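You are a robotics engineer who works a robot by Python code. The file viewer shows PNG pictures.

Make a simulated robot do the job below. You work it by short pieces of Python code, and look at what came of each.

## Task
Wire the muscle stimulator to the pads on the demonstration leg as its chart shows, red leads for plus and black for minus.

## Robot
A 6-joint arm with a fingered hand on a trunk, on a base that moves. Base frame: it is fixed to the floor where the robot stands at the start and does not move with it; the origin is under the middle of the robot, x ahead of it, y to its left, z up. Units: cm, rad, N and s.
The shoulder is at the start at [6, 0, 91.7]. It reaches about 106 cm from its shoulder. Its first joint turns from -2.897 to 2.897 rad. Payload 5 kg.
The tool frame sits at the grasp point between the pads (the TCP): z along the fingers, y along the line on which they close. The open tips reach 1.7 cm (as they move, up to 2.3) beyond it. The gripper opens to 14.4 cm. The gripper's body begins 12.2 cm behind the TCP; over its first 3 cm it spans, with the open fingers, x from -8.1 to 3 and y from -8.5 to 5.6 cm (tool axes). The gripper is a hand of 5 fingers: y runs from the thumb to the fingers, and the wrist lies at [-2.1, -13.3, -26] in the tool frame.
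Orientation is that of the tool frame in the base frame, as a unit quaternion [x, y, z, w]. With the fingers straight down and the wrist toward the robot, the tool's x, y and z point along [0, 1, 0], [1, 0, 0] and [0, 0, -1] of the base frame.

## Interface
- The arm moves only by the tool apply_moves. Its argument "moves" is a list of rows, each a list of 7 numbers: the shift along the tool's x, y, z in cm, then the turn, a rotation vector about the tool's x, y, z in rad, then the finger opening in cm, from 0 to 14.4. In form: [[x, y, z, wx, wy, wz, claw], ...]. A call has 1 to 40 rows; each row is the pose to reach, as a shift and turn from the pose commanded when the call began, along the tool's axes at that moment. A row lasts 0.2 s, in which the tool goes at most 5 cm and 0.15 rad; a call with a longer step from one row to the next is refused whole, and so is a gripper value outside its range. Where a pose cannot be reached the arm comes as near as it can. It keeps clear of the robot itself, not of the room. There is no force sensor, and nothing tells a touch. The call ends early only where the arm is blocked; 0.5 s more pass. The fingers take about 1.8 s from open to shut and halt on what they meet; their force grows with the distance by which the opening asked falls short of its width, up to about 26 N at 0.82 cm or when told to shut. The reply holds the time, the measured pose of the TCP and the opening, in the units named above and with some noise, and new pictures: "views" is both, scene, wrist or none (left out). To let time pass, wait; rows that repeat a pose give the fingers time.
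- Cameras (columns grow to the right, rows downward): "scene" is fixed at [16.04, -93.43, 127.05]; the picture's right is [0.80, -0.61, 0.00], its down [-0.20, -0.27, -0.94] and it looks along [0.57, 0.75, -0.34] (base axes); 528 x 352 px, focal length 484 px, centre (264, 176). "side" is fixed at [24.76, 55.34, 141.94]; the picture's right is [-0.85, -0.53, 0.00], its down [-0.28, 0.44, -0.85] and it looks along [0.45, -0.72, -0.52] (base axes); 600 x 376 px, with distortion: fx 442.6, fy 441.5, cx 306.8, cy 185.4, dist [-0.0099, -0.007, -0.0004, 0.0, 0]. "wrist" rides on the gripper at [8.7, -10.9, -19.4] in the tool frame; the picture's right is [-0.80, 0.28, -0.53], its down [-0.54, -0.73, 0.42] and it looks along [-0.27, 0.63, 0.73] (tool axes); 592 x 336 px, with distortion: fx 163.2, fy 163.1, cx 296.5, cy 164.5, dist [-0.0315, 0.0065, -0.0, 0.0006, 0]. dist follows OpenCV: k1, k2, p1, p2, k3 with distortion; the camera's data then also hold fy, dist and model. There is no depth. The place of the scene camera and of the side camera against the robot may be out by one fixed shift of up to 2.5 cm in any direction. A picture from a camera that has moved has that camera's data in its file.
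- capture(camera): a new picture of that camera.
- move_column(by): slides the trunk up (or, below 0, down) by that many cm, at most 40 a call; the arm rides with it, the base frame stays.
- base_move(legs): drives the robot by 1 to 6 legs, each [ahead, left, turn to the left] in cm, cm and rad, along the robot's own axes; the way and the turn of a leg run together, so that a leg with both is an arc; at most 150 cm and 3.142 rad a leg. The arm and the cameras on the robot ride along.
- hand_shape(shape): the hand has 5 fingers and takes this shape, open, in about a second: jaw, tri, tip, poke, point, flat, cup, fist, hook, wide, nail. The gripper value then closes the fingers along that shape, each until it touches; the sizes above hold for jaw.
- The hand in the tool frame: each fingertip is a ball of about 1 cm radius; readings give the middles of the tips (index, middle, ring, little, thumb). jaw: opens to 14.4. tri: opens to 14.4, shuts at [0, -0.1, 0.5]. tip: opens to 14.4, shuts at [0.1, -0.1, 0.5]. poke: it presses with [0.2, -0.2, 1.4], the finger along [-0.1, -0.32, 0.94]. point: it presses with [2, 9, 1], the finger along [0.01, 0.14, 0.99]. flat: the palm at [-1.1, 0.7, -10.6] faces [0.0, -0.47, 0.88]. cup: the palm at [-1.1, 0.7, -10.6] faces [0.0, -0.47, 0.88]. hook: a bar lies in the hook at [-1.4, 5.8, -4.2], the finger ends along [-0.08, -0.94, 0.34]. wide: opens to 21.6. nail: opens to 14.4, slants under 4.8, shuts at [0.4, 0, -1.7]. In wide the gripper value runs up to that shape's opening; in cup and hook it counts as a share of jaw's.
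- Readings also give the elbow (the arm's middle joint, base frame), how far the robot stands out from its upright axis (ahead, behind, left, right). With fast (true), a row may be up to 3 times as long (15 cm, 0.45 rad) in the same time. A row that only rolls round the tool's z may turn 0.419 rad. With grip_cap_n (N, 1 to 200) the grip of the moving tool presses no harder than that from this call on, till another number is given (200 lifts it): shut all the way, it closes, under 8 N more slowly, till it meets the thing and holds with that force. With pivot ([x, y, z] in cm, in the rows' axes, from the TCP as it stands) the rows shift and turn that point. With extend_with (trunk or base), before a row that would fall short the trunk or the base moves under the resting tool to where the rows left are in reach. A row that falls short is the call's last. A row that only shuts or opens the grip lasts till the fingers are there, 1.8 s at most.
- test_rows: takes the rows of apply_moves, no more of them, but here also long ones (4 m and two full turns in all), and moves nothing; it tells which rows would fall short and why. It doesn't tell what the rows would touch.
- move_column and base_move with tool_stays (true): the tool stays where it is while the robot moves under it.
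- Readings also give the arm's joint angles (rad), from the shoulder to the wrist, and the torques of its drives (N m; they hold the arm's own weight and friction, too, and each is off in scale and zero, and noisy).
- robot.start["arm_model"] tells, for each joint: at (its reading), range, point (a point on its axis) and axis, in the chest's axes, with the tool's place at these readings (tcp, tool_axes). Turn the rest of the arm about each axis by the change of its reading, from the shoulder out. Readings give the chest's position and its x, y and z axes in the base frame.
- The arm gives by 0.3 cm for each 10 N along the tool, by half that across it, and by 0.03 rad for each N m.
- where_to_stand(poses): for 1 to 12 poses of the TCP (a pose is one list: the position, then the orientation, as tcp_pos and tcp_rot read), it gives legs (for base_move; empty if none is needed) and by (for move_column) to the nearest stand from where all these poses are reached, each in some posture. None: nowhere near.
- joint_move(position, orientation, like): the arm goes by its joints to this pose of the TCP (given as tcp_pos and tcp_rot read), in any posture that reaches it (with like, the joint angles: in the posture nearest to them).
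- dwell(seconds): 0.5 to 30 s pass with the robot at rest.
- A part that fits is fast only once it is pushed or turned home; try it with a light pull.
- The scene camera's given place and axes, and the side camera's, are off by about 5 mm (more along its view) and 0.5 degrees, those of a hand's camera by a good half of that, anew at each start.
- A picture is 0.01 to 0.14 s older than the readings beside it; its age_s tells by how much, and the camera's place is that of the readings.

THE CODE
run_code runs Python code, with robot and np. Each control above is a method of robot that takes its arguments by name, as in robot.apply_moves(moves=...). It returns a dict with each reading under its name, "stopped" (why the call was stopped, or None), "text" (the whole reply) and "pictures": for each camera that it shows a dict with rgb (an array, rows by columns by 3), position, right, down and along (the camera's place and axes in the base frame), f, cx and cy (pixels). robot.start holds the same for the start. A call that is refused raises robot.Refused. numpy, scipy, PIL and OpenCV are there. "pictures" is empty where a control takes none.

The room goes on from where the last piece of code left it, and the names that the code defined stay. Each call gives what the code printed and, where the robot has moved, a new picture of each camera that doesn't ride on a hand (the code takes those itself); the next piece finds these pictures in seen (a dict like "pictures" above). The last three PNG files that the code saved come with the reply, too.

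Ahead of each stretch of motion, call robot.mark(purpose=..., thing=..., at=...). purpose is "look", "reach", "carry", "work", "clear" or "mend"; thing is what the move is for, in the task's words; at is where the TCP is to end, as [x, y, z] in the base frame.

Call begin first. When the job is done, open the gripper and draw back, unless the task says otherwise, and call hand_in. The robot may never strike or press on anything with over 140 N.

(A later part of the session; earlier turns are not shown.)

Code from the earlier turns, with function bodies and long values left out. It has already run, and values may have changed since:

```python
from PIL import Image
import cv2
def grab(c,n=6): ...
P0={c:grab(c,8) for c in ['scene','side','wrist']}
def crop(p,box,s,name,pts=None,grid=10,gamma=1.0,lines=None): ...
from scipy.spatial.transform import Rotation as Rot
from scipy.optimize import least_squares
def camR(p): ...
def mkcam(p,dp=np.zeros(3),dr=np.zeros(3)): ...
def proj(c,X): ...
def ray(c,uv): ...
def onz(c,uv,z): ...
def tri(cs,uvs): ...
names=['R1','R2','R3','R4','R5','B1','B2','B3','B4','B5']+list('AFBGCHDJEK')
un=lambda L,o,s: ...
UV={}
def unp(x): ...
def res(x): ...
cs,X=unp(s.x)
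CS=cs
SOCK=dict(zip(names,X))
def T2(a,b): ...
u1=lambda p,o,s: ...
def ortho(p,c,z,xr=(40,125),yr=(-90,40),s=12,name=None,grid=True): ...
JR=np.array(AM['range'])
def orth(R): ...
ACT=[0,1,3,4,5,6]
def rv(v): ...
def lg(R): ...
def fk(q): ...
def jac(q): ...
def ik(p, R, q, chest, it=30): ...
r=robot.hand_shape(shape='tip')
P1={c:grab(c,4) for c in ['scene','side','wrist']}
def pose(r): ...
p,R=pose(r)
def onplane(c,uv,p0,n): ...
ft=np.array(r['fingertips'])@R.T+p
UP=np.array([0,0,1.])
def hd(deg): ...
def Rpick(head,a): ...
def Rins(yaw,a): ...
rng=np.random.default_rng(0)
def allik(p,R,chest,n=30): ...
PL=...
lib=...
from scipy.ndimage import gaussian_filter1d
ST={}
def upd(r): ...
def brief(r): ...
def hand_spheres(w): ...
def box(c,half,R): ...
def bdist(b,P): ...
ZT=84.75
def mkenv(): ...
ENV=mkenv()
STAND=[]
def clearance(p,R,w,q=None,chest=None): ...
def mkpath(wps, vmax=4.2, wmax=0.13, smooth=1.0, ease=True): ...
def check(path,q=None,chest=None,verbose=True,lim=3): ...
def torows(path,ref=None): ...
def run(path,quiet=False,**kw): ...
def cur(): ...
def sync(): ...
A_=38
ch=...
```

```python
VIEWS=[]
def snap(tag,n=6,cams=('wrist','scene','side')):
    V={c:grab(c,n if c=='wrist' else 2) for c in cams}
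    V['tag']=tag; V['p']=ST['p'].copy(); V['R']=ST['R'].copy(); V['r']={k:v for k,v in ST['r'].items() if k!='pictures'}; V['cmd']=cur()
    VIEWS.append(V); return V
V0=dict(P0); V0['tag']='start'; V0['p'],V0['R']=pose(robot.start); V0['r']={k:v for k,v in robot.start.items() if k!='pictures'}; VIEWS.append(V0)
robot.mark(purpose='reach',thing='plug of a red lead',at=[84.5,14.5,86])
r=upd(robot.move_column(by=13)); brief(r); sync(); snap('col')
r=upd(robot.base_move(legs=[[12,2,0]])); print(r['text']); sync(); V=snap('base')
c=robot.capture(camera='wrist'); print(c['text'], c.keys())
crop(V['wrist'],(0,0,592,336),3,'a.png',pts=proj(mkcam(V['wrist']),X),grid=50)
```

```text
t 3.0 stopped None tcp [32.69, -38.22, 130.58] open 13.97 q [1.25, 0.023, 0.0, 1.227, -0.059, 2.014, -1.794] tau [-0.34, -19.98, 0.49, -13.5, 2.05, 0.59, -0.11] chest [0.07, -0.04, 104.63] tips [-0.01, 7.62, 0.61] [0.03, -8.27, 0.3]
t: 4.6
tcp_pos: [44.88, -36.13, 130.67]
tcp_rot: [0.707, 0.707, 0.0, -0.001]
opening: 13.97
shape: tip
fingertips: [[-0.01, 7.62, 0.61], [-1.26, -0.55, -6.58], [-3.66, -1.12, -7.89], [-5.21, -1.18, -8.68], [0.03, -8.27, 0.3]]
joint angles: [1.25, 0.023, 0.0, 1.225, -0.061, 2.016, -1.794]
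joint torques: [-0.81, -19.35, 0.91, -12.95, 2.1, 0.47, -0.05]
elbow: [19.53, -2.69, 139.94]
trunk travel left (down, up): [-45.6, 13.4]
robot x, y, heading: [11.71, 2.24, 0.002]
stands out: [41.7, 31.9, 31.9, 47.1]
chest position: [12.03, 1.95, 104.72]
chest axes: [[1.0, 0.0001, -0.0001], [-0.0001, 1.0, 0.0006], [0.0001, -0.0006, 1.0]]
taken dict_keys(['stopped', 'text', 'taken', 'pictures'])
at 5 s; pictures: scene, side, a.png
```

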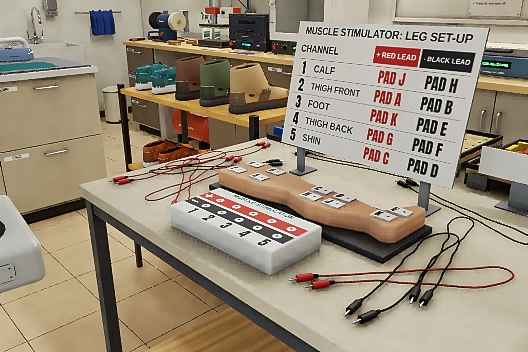

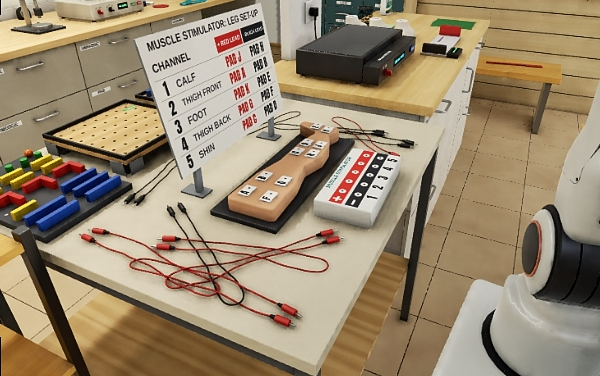

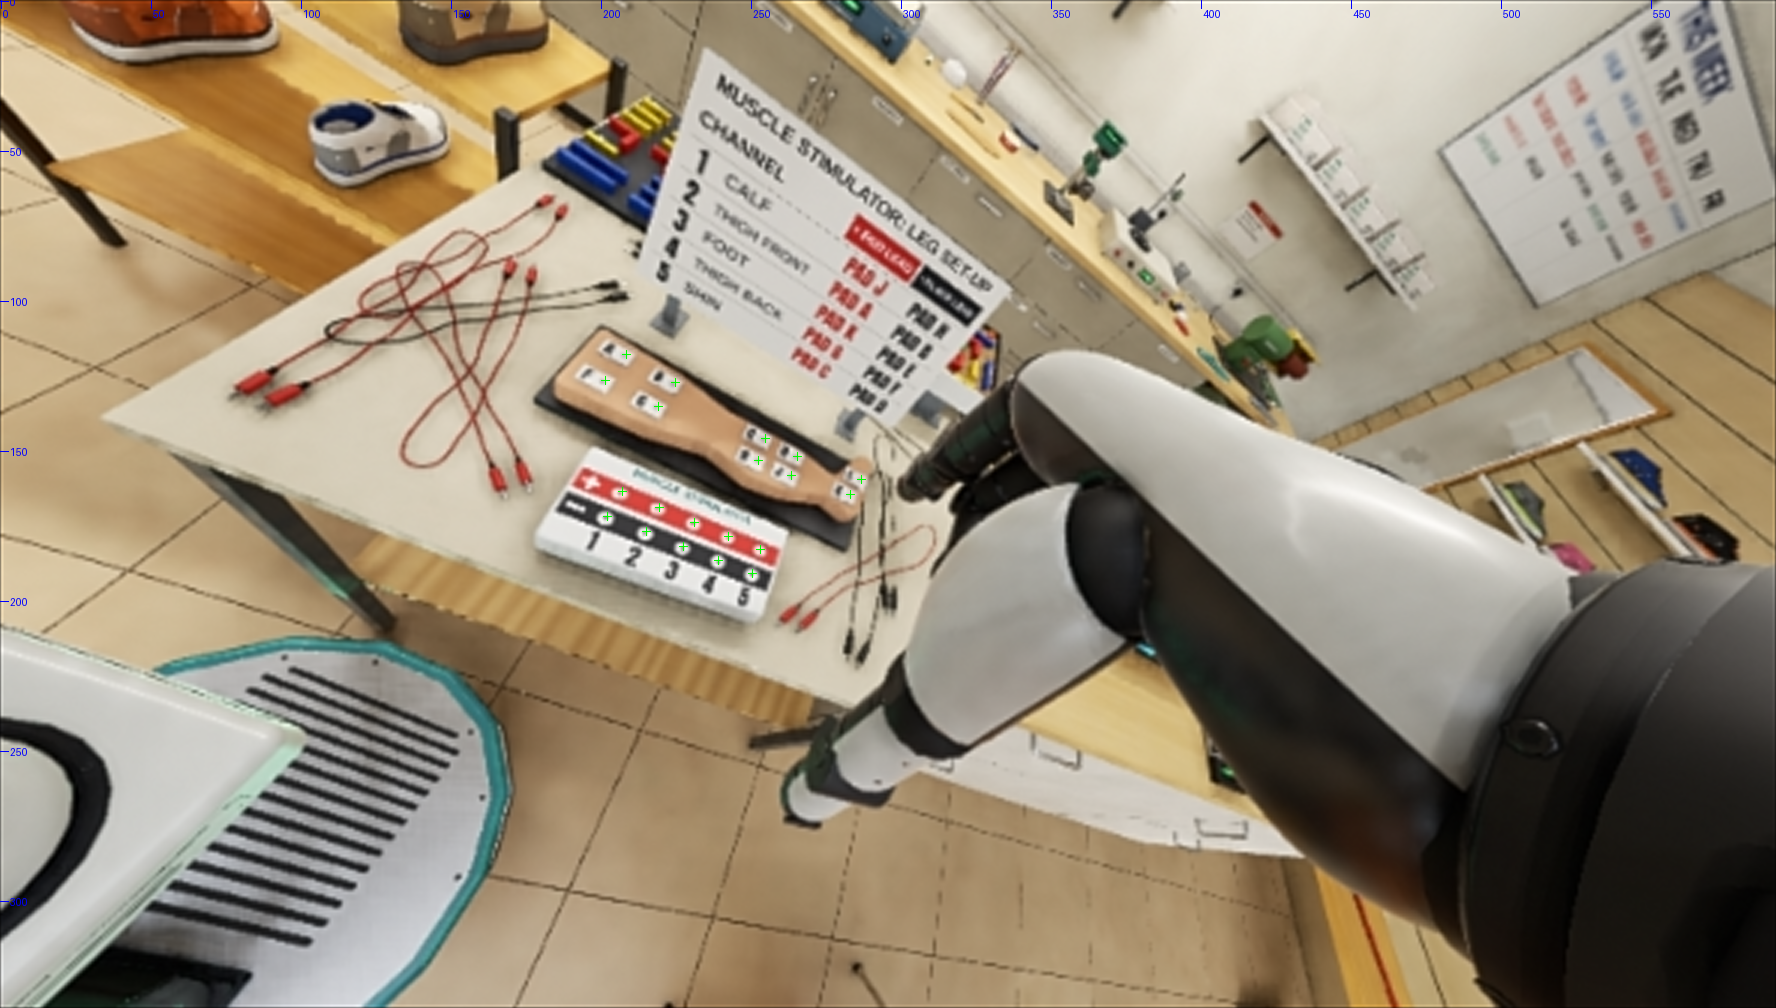

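```python
def jcheck(q1):
    q0=ST['q']; ch=ST['chest']; Rc=rv([0,0,ch[1]]); worst={}
    for t in np.linspace(0,1,21):
        q=q0*(1-t)+q1*t; p,R,_,_=fk(q); p=Rc@p+ch[0]; R=Rc@R
        if int(t*20)%4==0: print(p.round(0),end=' ')
        for k,(d,j) in clearance(p,R,14,q,ch).items(): worst[k]=min(worst.get(k,99),round(float(d),1))
    print('\n',{k:v for k,v in worst.items() if v<20})
pm=np.array([68,-6,106.]); Rm=Rpick(50,15)
S=[q for q in allik(pm,Rm,ST['chest'],14) if q[5]<0]; print(S)
jcheck(S[0])
path=mkpath([(pm,Rm,14),(np.array([81.5,13.5,92]),Rpick(25,38),1.8)])
_=check(path,q=S[0],lim=8)
```

```text
[array([ 0.179, -0.264,  0.   ,  2.159,  3.095, -0.67 , -2.22 ])]
[ 45. -36. 131.] [ 63. -32. 134.] [ 75. -28. 140.] [ 79. -27. 138.] [ 78. -21. 124.] [ 68.  -6. 106.] 
 {'table': 19.8, 'stim': 17.3, 'plate': 18.6, 'leg': 14.3, 'chart': 17.0}
rows 10 ikerr 0.00 limit margin [ 2.49  1.21  0.34 -0.21  2.16  0.82] min|q6| 0.51 maxstep 0.34 qend [-0.37  0.27  0.    2.09  1.86 -0.7  -0.01]
  near: {'table': (5.88, 6, 9), 'leg': (6.56, 15, 7)}
at 5 s; pictures: none, as the robot has not moved
```

```python
for pm,Rm in [(np.array([74,0,104.]),Rpick(20,20)),(np.array([74,0,104.]),Rpick(0,15)),(np.array([74,2,103.]),Rpick(25,30)),(np.array([72,0,103.]),Rpick(10,25))]:
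    S=[q for q in allik(pm,Rm,ST['chest'],14) if q[5]<0]; print(S)
    jcheck(S[0])
    path=mkpath([(pm,Rm,14),(np.array([81.5,13.5,92]),Rpick(25,38),1.8)])
    _=check(path,q=S[0],lim=8)
```

```text
[array([-0.164, -0.04 ,  0.   ,  2.015,  2.629, -1.018, -0.934])]
[ 45. -36. 131.] [ 65. -32. 132.] [ 80. -25. 135.] [ 87. -18. 133.] [ 86. -11. 120.] [ 74.  -0. 104.] 
 {'table': 17.8, 'stim': 17.4, 'plate': 16.7, 'leg': 12.4, 'chart': 7.8, 'postL': 17.9}
rows 10 ikerr 0.00 limit margin [2.49 1.43 0.46 0.24 1.86 2.08] min|q6| 0.70 maxstep 0.15 qend [-0.37  0.27  0.    2.09  1.86 -0.7  -0.01]
  near: {'table': (5.88, 6, 9), 'leg': (6.95, 0, 5)}
[array([-0.236,  0.138,  0.   ,  1.79 ,  2.832, -1.469, -0.565])]
[ 45. -36. 131.] [ 67. -34. 133.] [ 84. -28. 138.] [ 91. -23. 134.] [ 89. -14. 120.] [ 74.  -0. 104.] 
 {'table': 17.8, 'stim': 15.8, 'plate': 16.6, 'leg': 12.3, 'chart': 7.5, 'postL': 18.8}
rows 10 ikerr 0.00 limit margin [2.49 1.6  0.47 0.04 1.41 2.44] min|q6| 0.70 maxstep 0.17 qend [-0.37  0.27  0.    2.09  1.86 -0.7  -0.01]
  near: {'table': (5.88, 6, 9), 'leg': (6.78, 0, 5)}
[array([-0.156, -0.13 ,  0.   ,  2.191,  2.403, -0.725, -0.834])]
[ 45. -36. 131.] [ 64. -31. 130.] [ 78. -21. 131.] [ 85. -13. 129.] [ 85.  -6. 118.] [ 74.   2. 103.] 
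 {'table': 16.9, 'stim': 15.9, 'plate': 15.7, 'leg': 11.4, 'chart': 7.6, 'postL': 16.5}
rows 10 ikerr 0.00 limit margin [2.49 1.34 0.37 0.47 2.14 2.19] min|q6| 0.68 maxstep 0.11 qend [-0.37  0.27  0.    2.09  1.86 -0.7  -0.01]
  near: {'table': (5.88, 6, 9), 'leg': (6.97, 15, 6)}
[array([-0.224, -0.07 ,  0.   ,  2.099,  2.56 , -1.092, -0.597])]
[ 45. -36. 131.] [ 65. -32. 131.] [ 80. -23. 134.] [ 87. -16. 131.] [ 85.  -9. 119.] [ 72.  -0. 103.] 
 {'table': 16.8, 'stim': 14.7, 'plate': 15.7, 'leg': 11.4, 'chart': 8.1, 'postL': 18.8}
rows 10 ikerr 0.00 limit margin [2.49 1.4  0.44 0.31 1.78 2.41] min|q6| 0.70 maxstep 0.11 qend [-0.37  0.27  0.    2.09  1.86 -0.7  -0.01]
  near: {'table': (5.88, 6, 9), 'leg': (6.5, 0, 4)}
at 5 s; pictures: none, as the robot has not moved
```

```python
ch=ST['chest']; Rc=rv([0,0,ch[1]])
for qm in [np.array([0.15,-0.1,0,2.2,1.3,-0.6,-0.8]),np.array([0.1,-0.15,0,2.15,1.9,-0.7,-0.8])]:
    p,R,_,_=fk(qm); pm=Rc@p+ch[0]; Rm=Rc@R; print(pm,Rm.T)
    jcheck(qm)
    path=mkpath([(pm,Rm,14),(np.array([81.5,13.5,92]),Rpick(25,38),1.8)])
    _=check(path,q=qm,lim=8)
    V=dict(P0['wrist']); Rw=camR(P0['wrist']); p0,R0=pose(robot.start)
    cw=mkcam(P0['wrist']); cw['R']=Rm@R0.T@Rw; cw['C']=pm+Rm@R0.T@(P0['wrist']['position']-p0)
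    print(proj(cw,X).round(0).tolist())
```

```text
[ 77.906 -17.65  110.622] [[ 0.594  0.804 -0.001]
 [ 0.636 -0.469  0.613]
 [ 0.493 -0.364 -0.79 ]]
[ 45. -36. 131.] [ 57. -36. 126.] [ 69. -32. 123.] [ 78. -27. 120.] [ 80. -22. 116.] [ 78. -18. 111.] 
 {'table': 19.6, 'stim': 16.4, 'plate': 18.5, 'leg': 14.2, 'chart': 11.7}
rows 11 ikerr 0.00 limit margin [2.49 1.37 0.36 1.   2.11 2.21] min|q6| 0.61 maxstep 0.12 qend [-0.37  0.27  0.    2.09  1.86 -0.7  -0.01]
  near: {'table': (5.88, 6, 10), 'leg': (6.29, 15, 8)}
[[257.0, 449.0], [281.0, 400.0], [297.0, 368.0], [309.0, 345.0], [318.0, 328.0], [275.0, 512.0], [298.0, 439.0], [313.0, 397.0], [323.0, 368.0], [331.0, 347.0], [130.0, 313.0], [135.0, 370.0], [192.0, 287.0], [203.0, 322.0], [261.0, 264.0], [272.0, 280.0], [276.0, 257.0], [285.0, 270.0], [294.0, 241.0], [300.0, 252.0]]
[ 75.96  -15.872 111.5  ] [[ 0.755  0.522  0.396]
 [ 0.369 -0.839  0.401]
 [ 0.541 -0.156 -0.826]]
[ 45. -36. 131.] [ 60. -34. 129.] [ 73. -29. 129.] [ 81. -24. 128.] [ 82. -20. 122.] [ 76. -16. 112.] 
 {'stim': 19.1, 'leg': 16.7, 'chart': 13.2}
rows 11 ikerr 0.00 limit margin [2.49 1.32 0.39 0.93 2.1  2.22] min|q6| 0.70 maxstep 0.09 qend [-0.37  0.27  0.    2.09  1.86 -0.7  -0.01]
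  near: {'table': (5.88, 6, 10), 'leg': (6.35, 15, 8)}
[[332.0, 335.0], [338.0, 308.0], [343.0, 287.0], [347.0, 269.0], [350.0, 255.0], [351.0, 350.0], [355.0, 320.0], [358.0, 297.0], [361.0, 278.0], [363.0, 262.0], [217.0, 313.0], [241.0, 338.0], [248.0, 277.0], [267.0, 294.0], [289.0, 234.0], [303.0, 241.0], [299.0, 221.0], [310.0, 228.0], [308.0, 200.0], [316.0, 207.0]]
at 5 s; pictures: none, as the robot has not moved
```

```python
qm=np.array([0.25,-0.25,0,2.25,1.3,-0.6,-0.9])
p,R,_,_=fk(qm); pm=Rc@p+ch[0]; Rm=Rc@R; print(pm); jcheck(qm)
try:
    r=upd(robot.joint_move(position=pm.tolist(),orientation=Rot.from_matrix(Rm).as_quat().tolist(),like=qm.tolist()))
    ST['cp'],ST['cR']=pm.copy(),Rm.copy(); brief(r); print(ST['p']-pm,lg(ST['R']@Rm.T))
    V=snap('mid1')
    crop(V['wrist'],(0,0,592,336),3,'a.png',pts=proj(mkcam(V['wrist']),X),grid=50)
except robot.Refused as e: print(e)
```

```text
[ 72.702 -23.219 116.388]
[ 45. -36. 131.] [ 56. -36. 127.] [ 67. -33. 125.] [ 74. -29. 124.] [ 76. -26. 121.] [ 73. -23. 116.] 
 {'leg': 19.7, 'chart': 18.0}
t 10.1 stopped None tcp [72.62, -23.42, 116.43] open 13.97 q [0.255, -0.253, 0.0, 2.25, 1.292, -0.588, -0.897] tau [-0.29, -15.92, 0.55, -15.97, -1.42, -1.98, -0.12] chest [11.97, 2.14, 104.67] tips [-0.01, 7.62, 0.61] [0.03, -8.27, 0.3]
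[-0.082 -0.201  0.042] [ 0.005 -0.001  0.003]
at 10 s; pictures: scene, side, a.png
```

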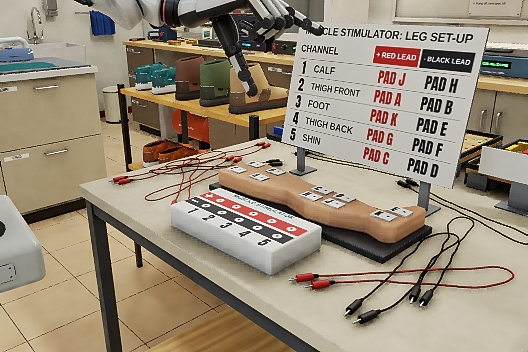

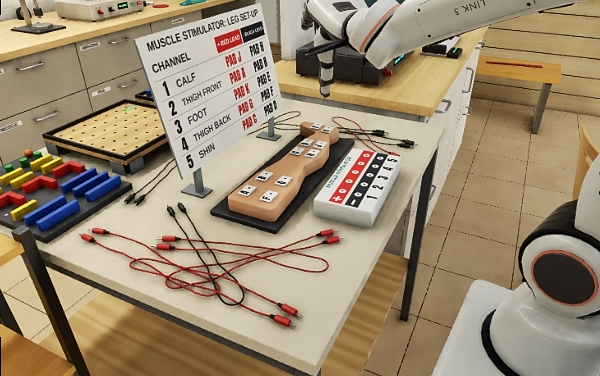

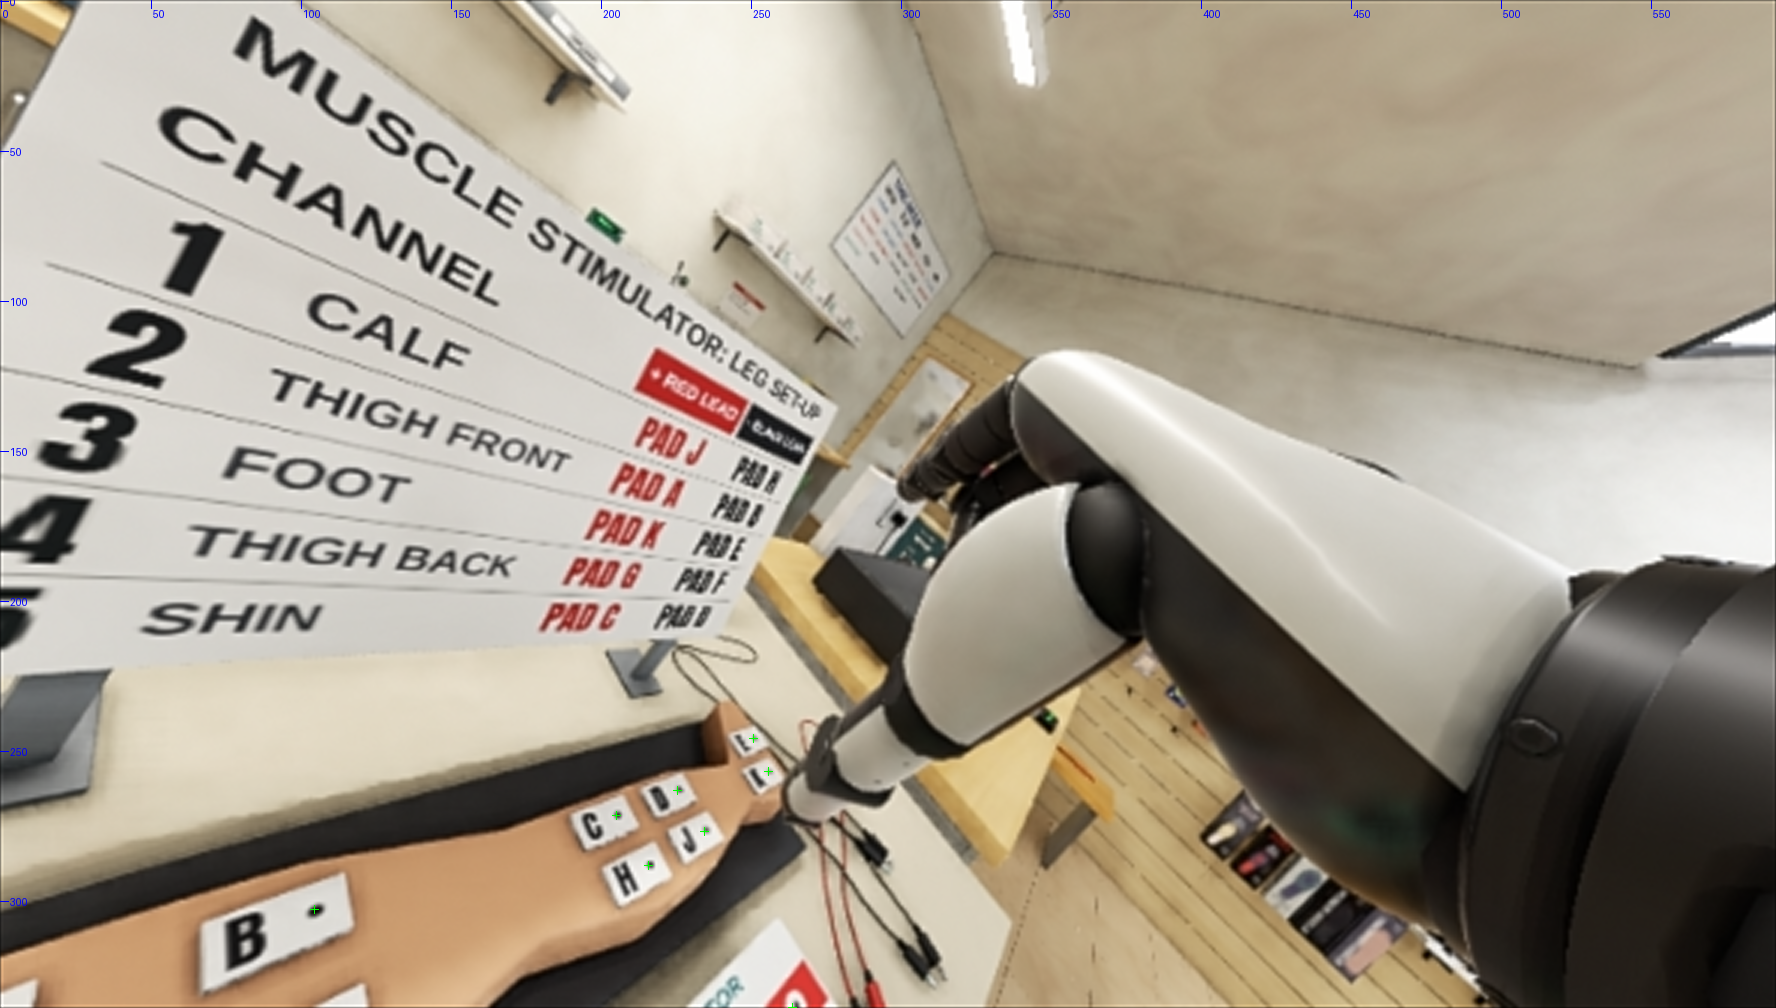

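```python
lib2=r'''
from scipy.spatial import ConvexHull
from scipy.special import ndtr
DIM=dict(r=.6,L=2.7,rp=.2,Lp=1.3,rb=.36,Lb=.9)
def circ(c,d,r,n=24):
    a=np.cross(d,[.31,.53,.79]); a/=np.linalg.norm(a); b=np.cross(d,a); t=np.arange(n)*2*np.pi/n
    return c+r*(np.cos(t)[:,None]*a+np.sin(t)[:,None]*b)
def hull(c,P):
    uv=proj(c,P); return uv[ConvexHull(uv).vertices]
def parts(c,ctr,d,D=None):
    D=D or DIM; f=ctr+d*D['L']/2; b=ctr-d*D['L']/2
    return [hull(c,np.r_[circ(f,d,D['r']),circ(b,d,D['r'])]),
            hull(c,np.r_[circ(f,d,D['rp'],12),circ(f+d*(D['Lp']-.1),d,D['rp'],12),circ(f+d*D['Lp'],d,D['rp']*.5,12)]),
            hull(c,np.r_[circ(b,d,D['rb'],12),circ(b-d*D['Lb'],d,D['rb']*.8,12)])]
def sdist(H,U):
    e=np.roll(H,-1,0)-H; n=np.c_[e[:,1],-e[:,0]]; n/=np.linalg.norm(n,axis=1,keepdims=True)+1e-12
    return (U@n.T-(H*n).sum(1)).max(-1)
def outl(c,ctr,d,D=None): return [np.r_[H,H[:1]] for H in parts(c,ctr,d,D)]
def tile(ims,name,cols=None):
    cols=cols or len(ims); w=max(i.width for i in ims); h=max(i.height for i in ims); rows=(len(ims)+cols-1)//cols
    o=Image.new('RGB',(w*cols,h*rows),(255,255,255))
    for k,i in enumerate(ims): o.paste(i,((k%cols)*w,(k//cols)*h))
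    o.save(name)
def around(p,c,P,half_cm=4,size=480,**kw):
    uv=proj(c,P); dist=(np.array(P)-c['C'])@c['R'][:,2]; h=max(int(round(half_cm*c['fx']/dist)),6); s=size/(2*h)
    u,v=int(round(uv[0])),int(round(uv[1]))
    return crop(p,(u-h,v-h,u+h,v+h),s,None,**kw)
class Obs:
    def __init__(s,p,c,ctr,d,col,sig=.55,margin=2.5,mask=None):
        s.c=c; s.sig=sig; s.col=col; img=p['img']; H=parts(c,ctr,d); al=np.vstack(H)
        x0,y0=np.floor(al.min(0)-margin-1).astype(int); x1,y1=np.ceil(al.max(0)+margin+1).astype(int)
        x0=max(x0,0);y0=max(y0,0);x1=min(x1,img.shape[1]-1);y1=min(y1,img.shape[0]-1)
        U=np.stack(np.meshgrid(np.arange(x0,x1+1),np.arange(y0,y1+1)),-1).reshape(-1,2)
        k=(sdist(H[0],U)<margin)&(sdist(H[1],U)>.7)
        if col=='k': k=((sdist(H[0],U)<margin)|(sdist(H[2],U)<margin*.6))&(sdist(H[1],U)>.7)
        if mask is not None: k&=mask(U)
        s.U=U[k].astype(float); s.I=img[U[k,1],U[k,0]]
        sd=sdist(H[0],s.U); G=s.I[:,1]
        s.bg=np.percentile(G[sd>1],60) if (sd>1).sum()>3 else 190.; s.fg=np.median(G[sd<-.8]) if (sd<-.8).sum()>3 else 40.
        s.f=np.clip((s.bg*.92-G)/(s.bg*.92-s.fg-12),0,1)
        if col=='r': s.red=np.clip(((s.I[:,0]-s.I[:,1])/(s.I[:,0]+25)-.12)/.42,0,1)
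    def res(s,ctr,d,D=None):
        H=parts(s.c,ctr,d,D); a=ndtr(-sdist(H[0],s.U)/s.sig); b=ndtr(-sdist(H[2],s.U)/s.sig)
        r=[np.clip(a+b,0,1)-s.f]
        if s.col=='r':
            if (s.c['C']-ctr)@d<-DIM['L']/2: a=a*(1-b)
            r.append(a-s.red)
        return np.concatenate(r)
def fit_lying(views,x,y,head,col,z=None,freez=False,iters=2,mask=None):
    z=ZT+DIM['r'] if z is None else z; v=np.array([x,y,head/30,z])
    for it in range(iters):
        O=[Obs(p,c,np.array([v[0],v[1],v[3]]),hd(v[2]*30),col,mask=mask) for p,c in views]
        f=lambda u:np.concatenate([o.res(np.array([u[0],u[1],u[3]]),hd(u[2]*30)) for o in O]+[[(u[3]-z)*(1 if freez else 300)]])
        s=least_squares(f,v,loss='soft_l1',f_scale=.25,diff_step=None,x_scale=1.,max_nfev=25); v=s.x
    return np.array([v[0],v[1],v[3]]),v[2]*30,np.sqrt(np.mean(s.fun**2))
'''
exec(lib2)
# plug size from the well-seen red plugs
G=[('side',54.05,17.6,183),('side',54.4,15.1,177),('side',84.7,14.8,25),('side',85.5,12.6,25),('scene',60.3,-43,158),('scene',61,-46,160)]
ims=[];F=[]
for c,x_,y_,h in G:
    ctr,h,e=fit_lying([(P0[c],CS[c])],x_,y_,h,'r'); F.append((c,ctr,h)); print(c,ctr,h,e)
O=[Obs(P0[c],CS[c],ctr,hd(h),'r') for c,ctr,h in F]
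def f(u):
    D=dict(DIM,r=u[0],L=u[1],rb=u[2])
    return np.concatenate([o.res(np.r_[u[3+3*i:5+3*i],85.35],hd(u[5+3*i]*30),D) for i,o in enumerate(O)])
s=least_squares(f,np.r_[.6,2.7,.36,np.concatenate([[c[0],c[1],h/30] for _,c,h in F])],loss='soft_l1',f_scale=.25); print(s.x[:3])
for c,ctr,h in F: ims.append(around(P0[c],CS[c],ctr,3.5,500,lines=outl(CS[c],ctr,hd(h))))
tile(ims,'a.png',3)
```

```text
side [53.967 17.654 85.35 ] 185.72756243581793 0.16523415803959196
side [54.267 15.21  85.35 ] 177.72479467779158 0.2033024354337114
side [84.167 14.859 85.35 ] 25.839737152068906 0.17857705047469852
side [85.151 12.486 85.35 ] 31.346836937225287 0.19447805104296795
scene [ 60.298 -43.32   85.35 ] 149.96813749194501 0.25559645528097963
scene [ 60.925 -46.05   85.35 ] 156.7749181147773 0.2942582611230796
[0.62  2.677 0.383]
at 10 s; pictures: a.png
```

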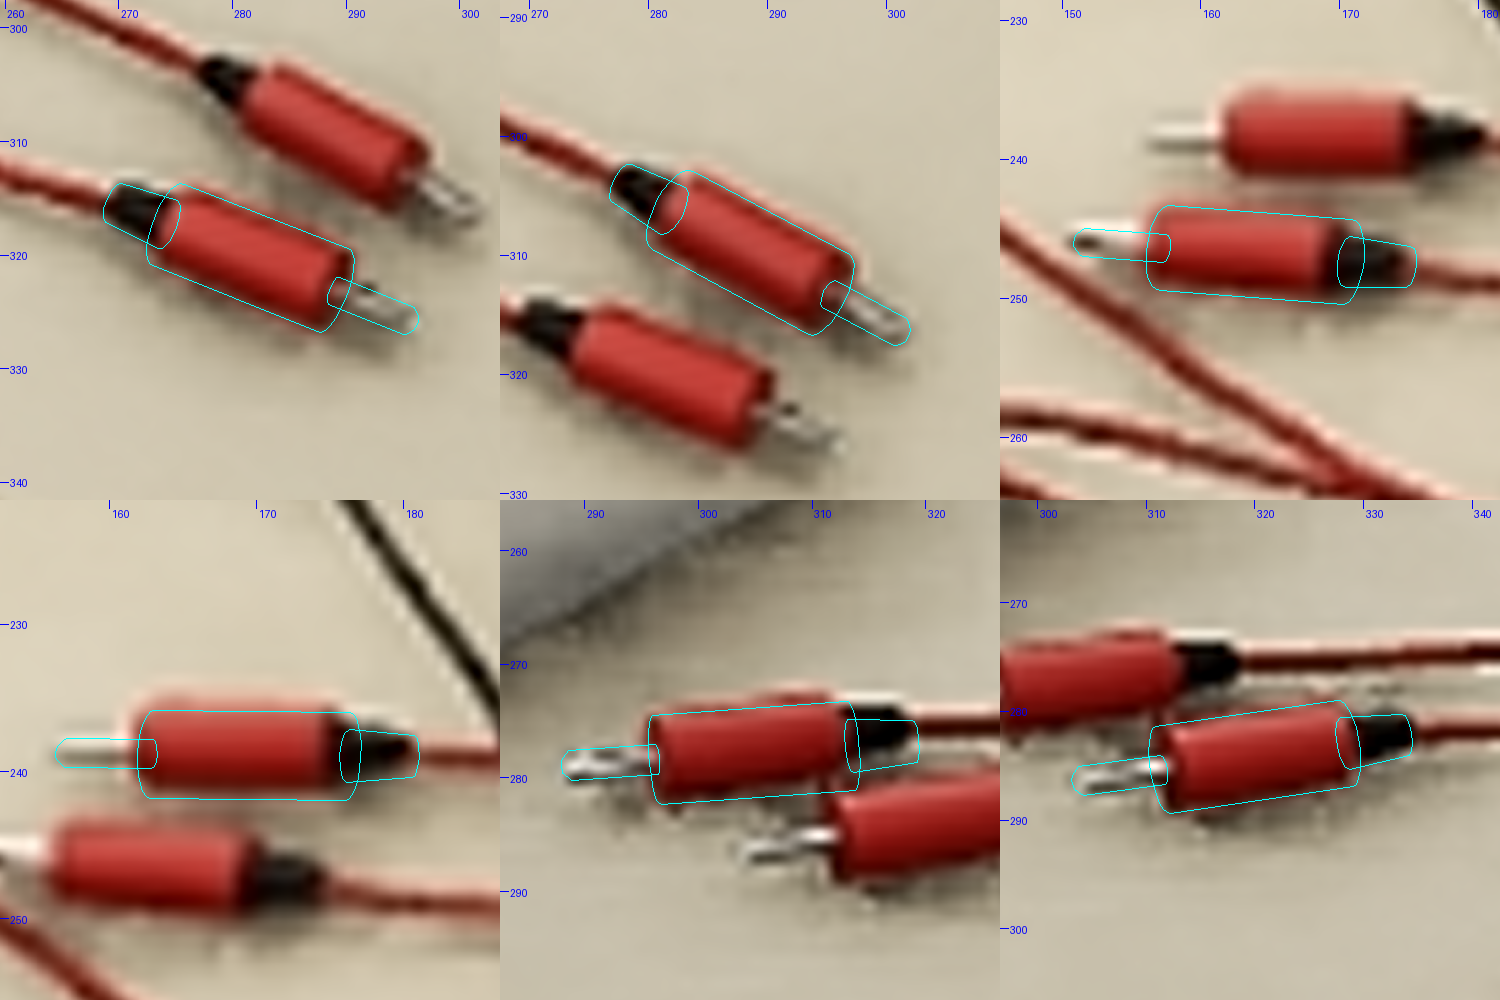

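```python
DIM.update(L=2.62,rb=.4)
PC=np.array([.05,-.05,.48])
def tcp_for(P,R): return np.array(P,float)-R@PC
ctr=np.array([84.3,14.85,85.35]); h=26; Rp=Rpick(h,38)
pre=tcp_for(ctr-2.2*hd(h)+[0,0,4.5],Rp)
path=mkpath([cur(),(pre+[-2,-5,6],Rp,3),(pre,Rp,1.8,1.3)])
_=check(path,lim=8); print(robot.test_rows(moves=torows(path))['text'])
robot.mark(purpose='reach',thing='plug of a red lead',at=tcp_for(ctr,Rp).tolist())
r=run(path); print(r['fingertips'])
V=snap('pre1')
cw=mkcam(V['wrist'])
crop(V['wrist'],(0,0,592,336),3,'a.png',pts=proj(cw,X),grid=50,lines=outl(cw,ctr,hd(h)))
ft=np.array(r['fingertips'])[[0,4]]@ST['R'].T+ST['p']
tile([around(V[c],cc,ctr+[0,0,2],8,600,pts=proj(cc,ft),lines=outl(cc,ctr,hd(h)),gamma=.7) for c,cc in [('scene',CS['scene']),('side',CS['side']),('wrist',cw)]],'b.png')
```

```text
rows 14 ikerr 0.00 limit margin [2.51 1.22 0.32 0.95 2.13 2.1 ] min|q6| 0.60 maxstep 0.13 qend [-0.36  0.31  0.    2.09  1.78 -0.68  0.04]
  near: {'table': (4.08, 6, 13), 'plate': (7.12, 15, 13), 'leg': (6.22, 15, 10)}
every row is in reach
fingertips at the last pose, as now bent (base frame): [[85.7, 7.0, 89.7], [77.3, 11.9, 94.6], [74.6, 11.3, 94.2], [73.0, 10.6, 93.8], [78.6, 21.2, 90.0]]
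t 13.5 stopped None tcp [82.04, 13.82, 90.19] open 1.63 q [-0.36, 0.312, 0.0, 2.091, 1.78, -0.679, 0.047] tau [-0.18, -26.49, 0.7, -11.65, -1.46, -1.67, -0.34] chest [12.11, 2.26, 104.78] tips [0.18, 1.0, 0.38] [0.12, -1.2, 0.16]
   err [-0.004  0.126 -0.007] [ 0.002  0.001 -0.001]
[[0.18, 1.0, 0.38], [-1.22, -0.46, -7.13], [-3.5, -1.1, -8.25], [-5.11, -1.1, -9.05], [0.12, -1.2, 0.16]]
at 14 s; pictures: scene, side, a.png, b.png
```

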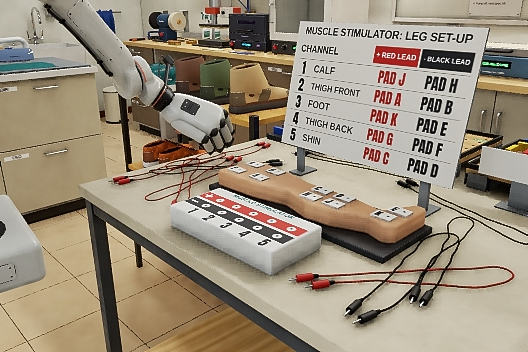

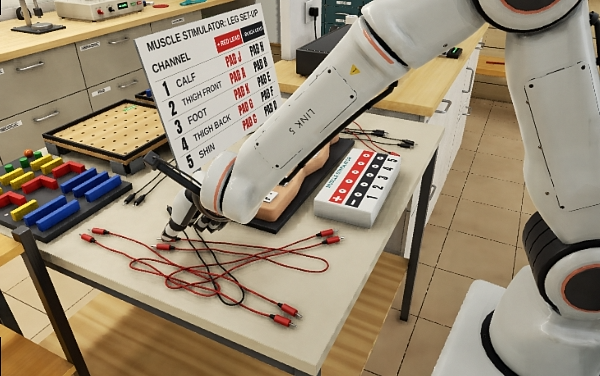

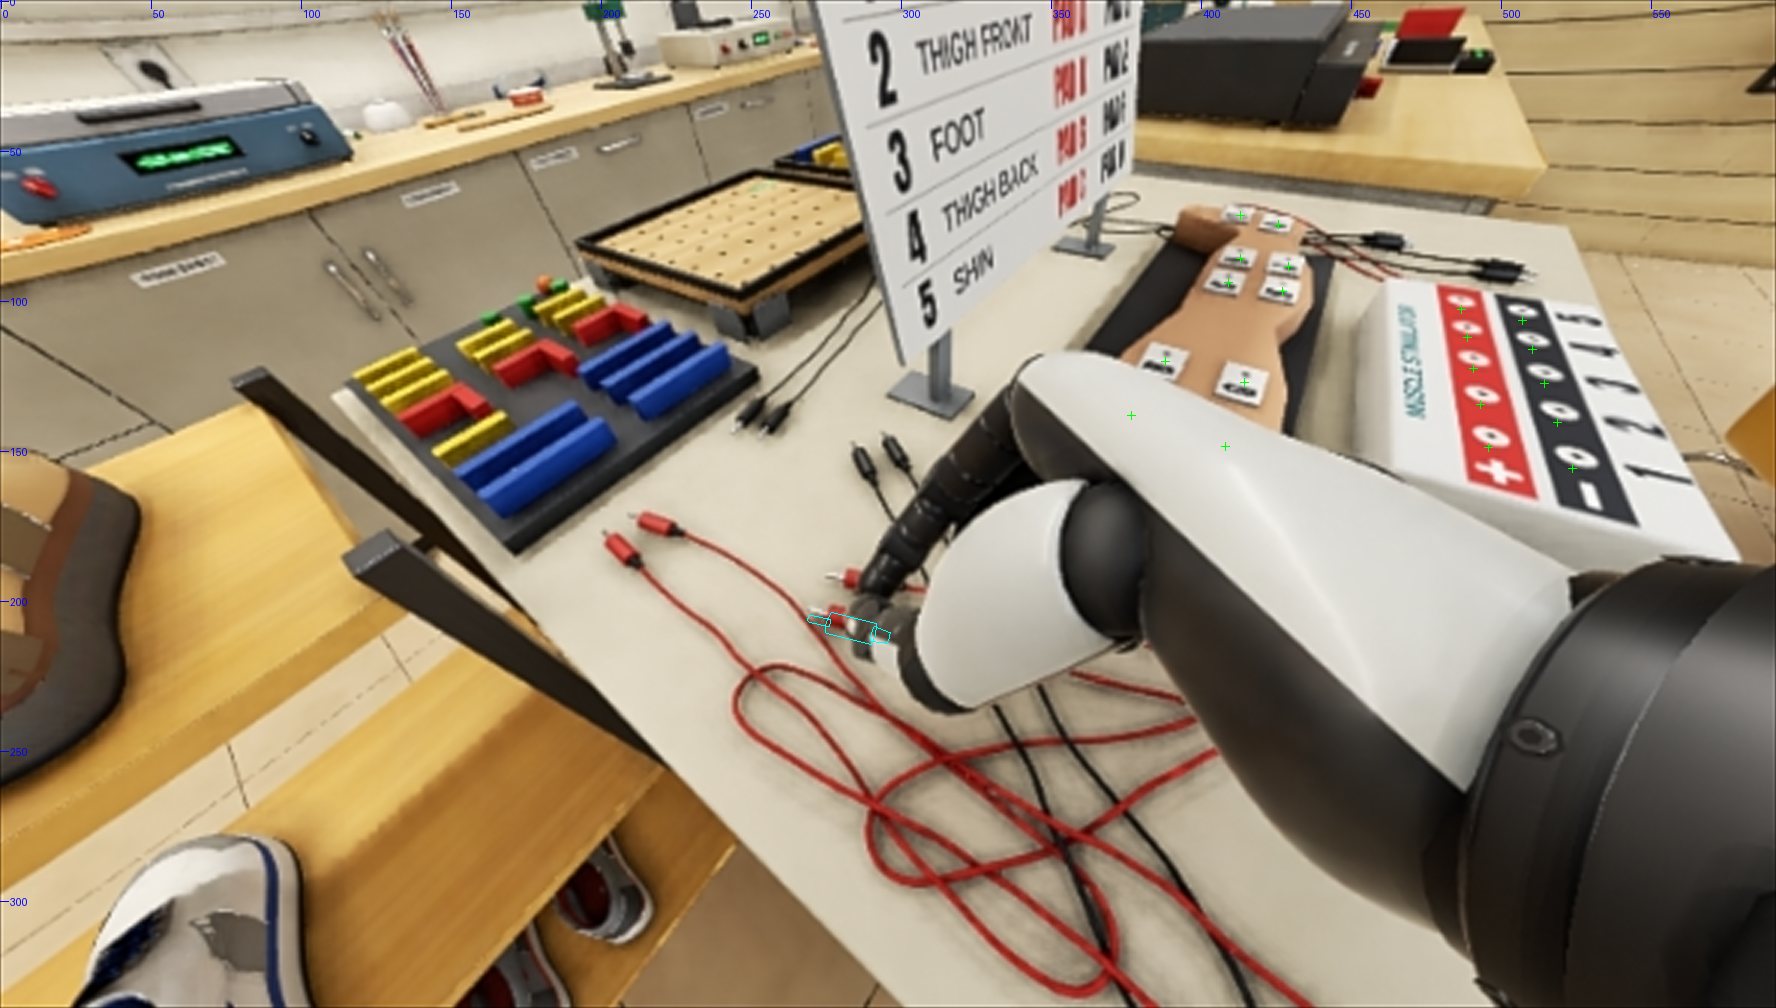

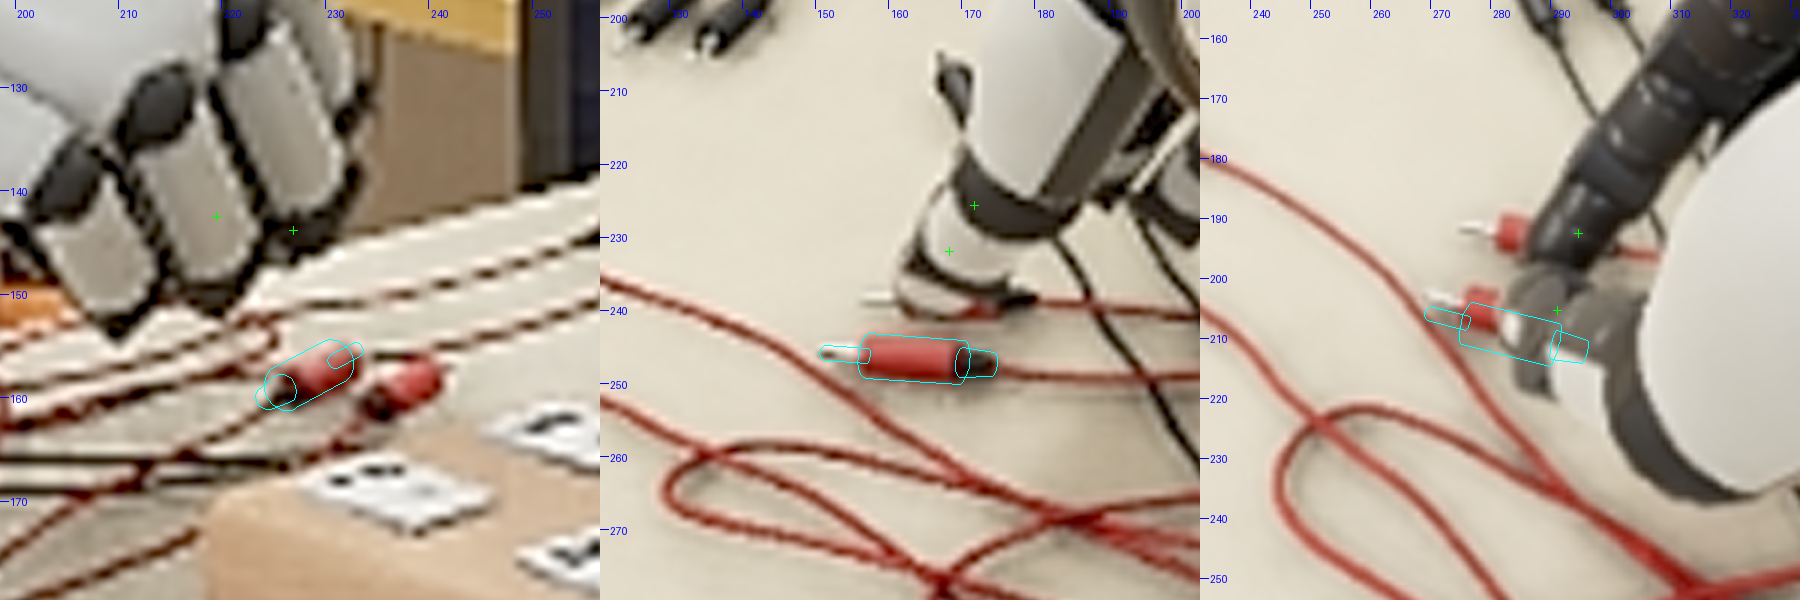

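```python
lib3=r'''
def sockfit(p,c,P,kind,search=4.,sig=.6):
    img=p['img']; G=img[...,1]; uv0=proj(c,P)
    if not(6<uv0[0]<G.shape[1]-6 and 6<uv0[1]<G.shape[0]-6) or (P-c['C'])@c['R'][:,2]<5: return None
    J=np.c_[proj(c,P+[.1,0,0])-uv0,proj(c,P+[0,.1,0])-uv0]/.1; Ji=np.linalg.inv(J)
    sv=np.linalg.svd(J)[1]; Rw=1.3 if kind=='s' else .95
    n=int(np.ceil(sv[0]*Rw))+3; ss=6; g=(np.arange(-n*ss,n*ss+1))/ss
    gx,gy=np.meshgrid(g,g); rr=np.hypot(Ji[0,0]*gx+Ji[0,1]*gy,Ji[1,0]*gx+Ji[1,1]*gy)
    T=(rr>.24).astype(np.float32)
    if kind=='s': T*=(rr<.85)
    T=cv2.GaussianBlur(T,(0,0),sig*ss,borderType=cv2.BORDER_REPLICATE)
    W=np.clip((Rw-rr)/.25+.5,0,1).astype(np.float32)
    if kind=='p': W=np.maximum(W,np.clip((1.6-np.hypot(gx,gy))/.6,0,1)).astype(np.float32)
    def sc(uv):
        u0,v0=int(round(uv[0])),int(round(uv[1])); k=np.arange(-n+1,n)
        if u0-n<0 or v0-n<0 or u0+n>=G.shape[1] or v0+n>=G.shape[0]: return -1
        I=G[v0-n+1:v0+n,u0-n+1:u0+n]; mx,my=np.meshgrid(((k+u0-uv[0]+n)*ss).astype(np.float32),((k+v0-uv[1]+n)*ss).astype(np.float32))
        t=cv2.remap(T,mx,my,cv2.INTER_LINEAR); w=cv2.remap(W,mx,my,cv2.INTER_LINEAR); sw=w.sum()
        t=t-(t*w).sum()/sw; I=I-(I*w).sum()/sw
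        return float((w*t*I).sum()/np.sqrt((w*t*t).sum()*((w*I*I).sum()+sw*4)))
    best=uv0
    for rad,st in [(search,.5),(.5,.125),(.12,.04)]:
        gs=np.arange(-rad,rad+1e-6,st); c0=best
        S=[(sc(c0+[a,b]),a,b) for a in gs for b in gs]; m=max(S); best=c0+m[1:]
    return best,m[0]
# nominal mount of the hand camera
def wcam(V,M=None):
    M=MOUNT if M is None else M; p=V['wrist']; Rw=camR(p); c=mkcam(p)
    c['C']=c['C']+Rw@M[:3]; c['R']=Rw@rv(M[3:]); return c
def shifted(c,d):
    c=dict(c); c['cx']+=d[0]; c['cy']+=d[1]; return c
def detect(p,c,which=None,search=1.5,d=(0,0),thr=.75):
    out={}
    for k in (which or names):
        if k in STAND: continue
        o=sockfit(p,shifted(c,d),SOCK[k],'s' if len(k)==2 else 'p',search)
        if o is not None and o[1]>thr: out[k]=o[0]
    return out
'''
exec(lib3); MOUNT=np.zeros(6)
OBS={}
for c in ['scene','side']:
    OBS[c]=detect(P0[c],CS[c],search=1,thr=.5); print(c,len(OBS[c]),np.std([OBS[c][k]-UV[c][names.index(k)] for k in OBS[c]],0),np.mean([OBS[c][k]-UV[c][names.index(k)] for k in OBS[c]],0))
for i,V in enumerate(VIEWS):
    cw=wcam(V); d=(0,0) if i<4 else (0.5,-2.8)
    V['obs']=detect(V['wrist'],cw,d=d,thr=.7)
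    print(V['tag'],{k:(V['obs'][k]-proj(cw,SOCK[k])).round(1).tolist() for k in V['obs']})
for V in VIEWS:
    Rw=camR(V['wrist']); print(V['R'].T@(V['wrist']['position']-V['p']),lg(V['R'].T@Rw))
V=VIEWS[-1]
crop(V['wrist'],(370,60,560,170),9,'a.png',pts=list(V['obs'].values()))
```

```text
scene 20 [0.222 0.12 ] [0.076 0.086]
side 20 [0.089 0.072] [0.02  0.065]
start {'R1': [-0.8, -0.2], 'R2': [-0.6, -0.1], 'R3': [-0.5, -0.2], 'R4': [-0.3, -0.2], 'R5': [-0.2, -0.0], 'B1': [-0.8, -0.2], 'B2': [-0.5, -0.1], 'B3': [-0.4, -0.1], 'B4': [-0.2, -0.1], 'B5': [-0.3, -0.1], 'A': [-0.8, -0.1], 'F': [-0.9, -0.2], 'B': [-0.7, -0.4], 'G': [-1.0, -0.4], 'C': [-0.8, -0.4], 'H': [-0.8, -0.3], 'J': [-0.5, -0.3], 'E': [-0.6, -0.3], 'K': [-0.6, -0.1]}
col {'R1': [-0.2, 0.0], 'R2': [-0.1, 0.0], 'R3': [-0.1, 0.0], 'R4': [0.0, 0.0], 'R5': [0.0, 0.0], 'B1': [-0.2, 0.0], 'B2': [-0.2, 0.1], 'B3': [-0.1, -0.1], 'B4': [0.1, 0.0], 'B5': [0.1, 0.1], 'A': [-0.1, -0.2], 'F': [-0.3, -0.2], 'B': [-0.5, 0.1], 'G': [-0.5, 0.0], 'C': [-0.5, -0.1], 'H': [-0.3, 0.1], 'J': [0.0, 0.0], 'E': [-0.2, -0.6], 'K': [-0.3, 0.0]}
base {'R1': [-1.0, 0.4], 'R2': [-0.7, 0.5], 'R3': [-0.6, 0.5], 'R4': [-0.4, 0.4], 'R5': [-0.5, 0.4], 'B1': [-1.0, 0.6], 'B2': [-0.7, 0.6], 'B3': [-0.6, 0.6], 'B4': [-0.4, 0.4], 'B5': [-0.4, 0.5], 'A': [-1.0, 0.2], 'F': [-1.2, 0.2], 'B': [-1.1, 0.4], 'G': [-1.2, 0.2], 'C': [-0.9, 0.2], 'H': [-0.9, 0.0], 'D': [-0.8, 0.2], 'J': [-0.6, 0.2], 'E': [-0.8, -0.2]}
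mid1 {'B': [0.2, 0.3], 'C': [0.3, -0.3], 'H': [0.5, -0.3], 'D': [0.4, -0.3], 'J': [0.6, -0.5], 'E': [0.3, -0.2], 'K': [0.5, -0.2]}
pre1 {'R1': [0.7, -3.7], 'R2': [0.5, -3.6], 'R3': [0.2, -3.5], 'R4': [-0.0, -3.4], 'R5': [-0.1, -3.1], 'B1': [1.1, -4.0], 'B2': [0.7, -4.0], 'B3': [0.3, -3.8], 'B4': [-0.0, -3.6], 'B5': [0.0, -3.4], 'B': [0.2, -2.7], 'G': [0.3, -2.9], 'C': [-0.2, -2.3], 'H': [-0.0, -2.6], 'D': [-0.5, -3.1], 'J': [-0.1, -2.6]}
[  8.94 -10.88 -19.44] [-0.61   0.801  2.484]
[  8.897 -10.857 -19.302] [-0.613  0.803  2.484]
[  8.817 -11.237 -19.262] [-0.61   0.803  2.482]
[  9.062 -11.205 -19.487] [-0.612  0.805  2.481]
[  8.733 -11.044 -19.262] [-0.613  0.8    2.485]
at 14 s; pictures: a.png
```

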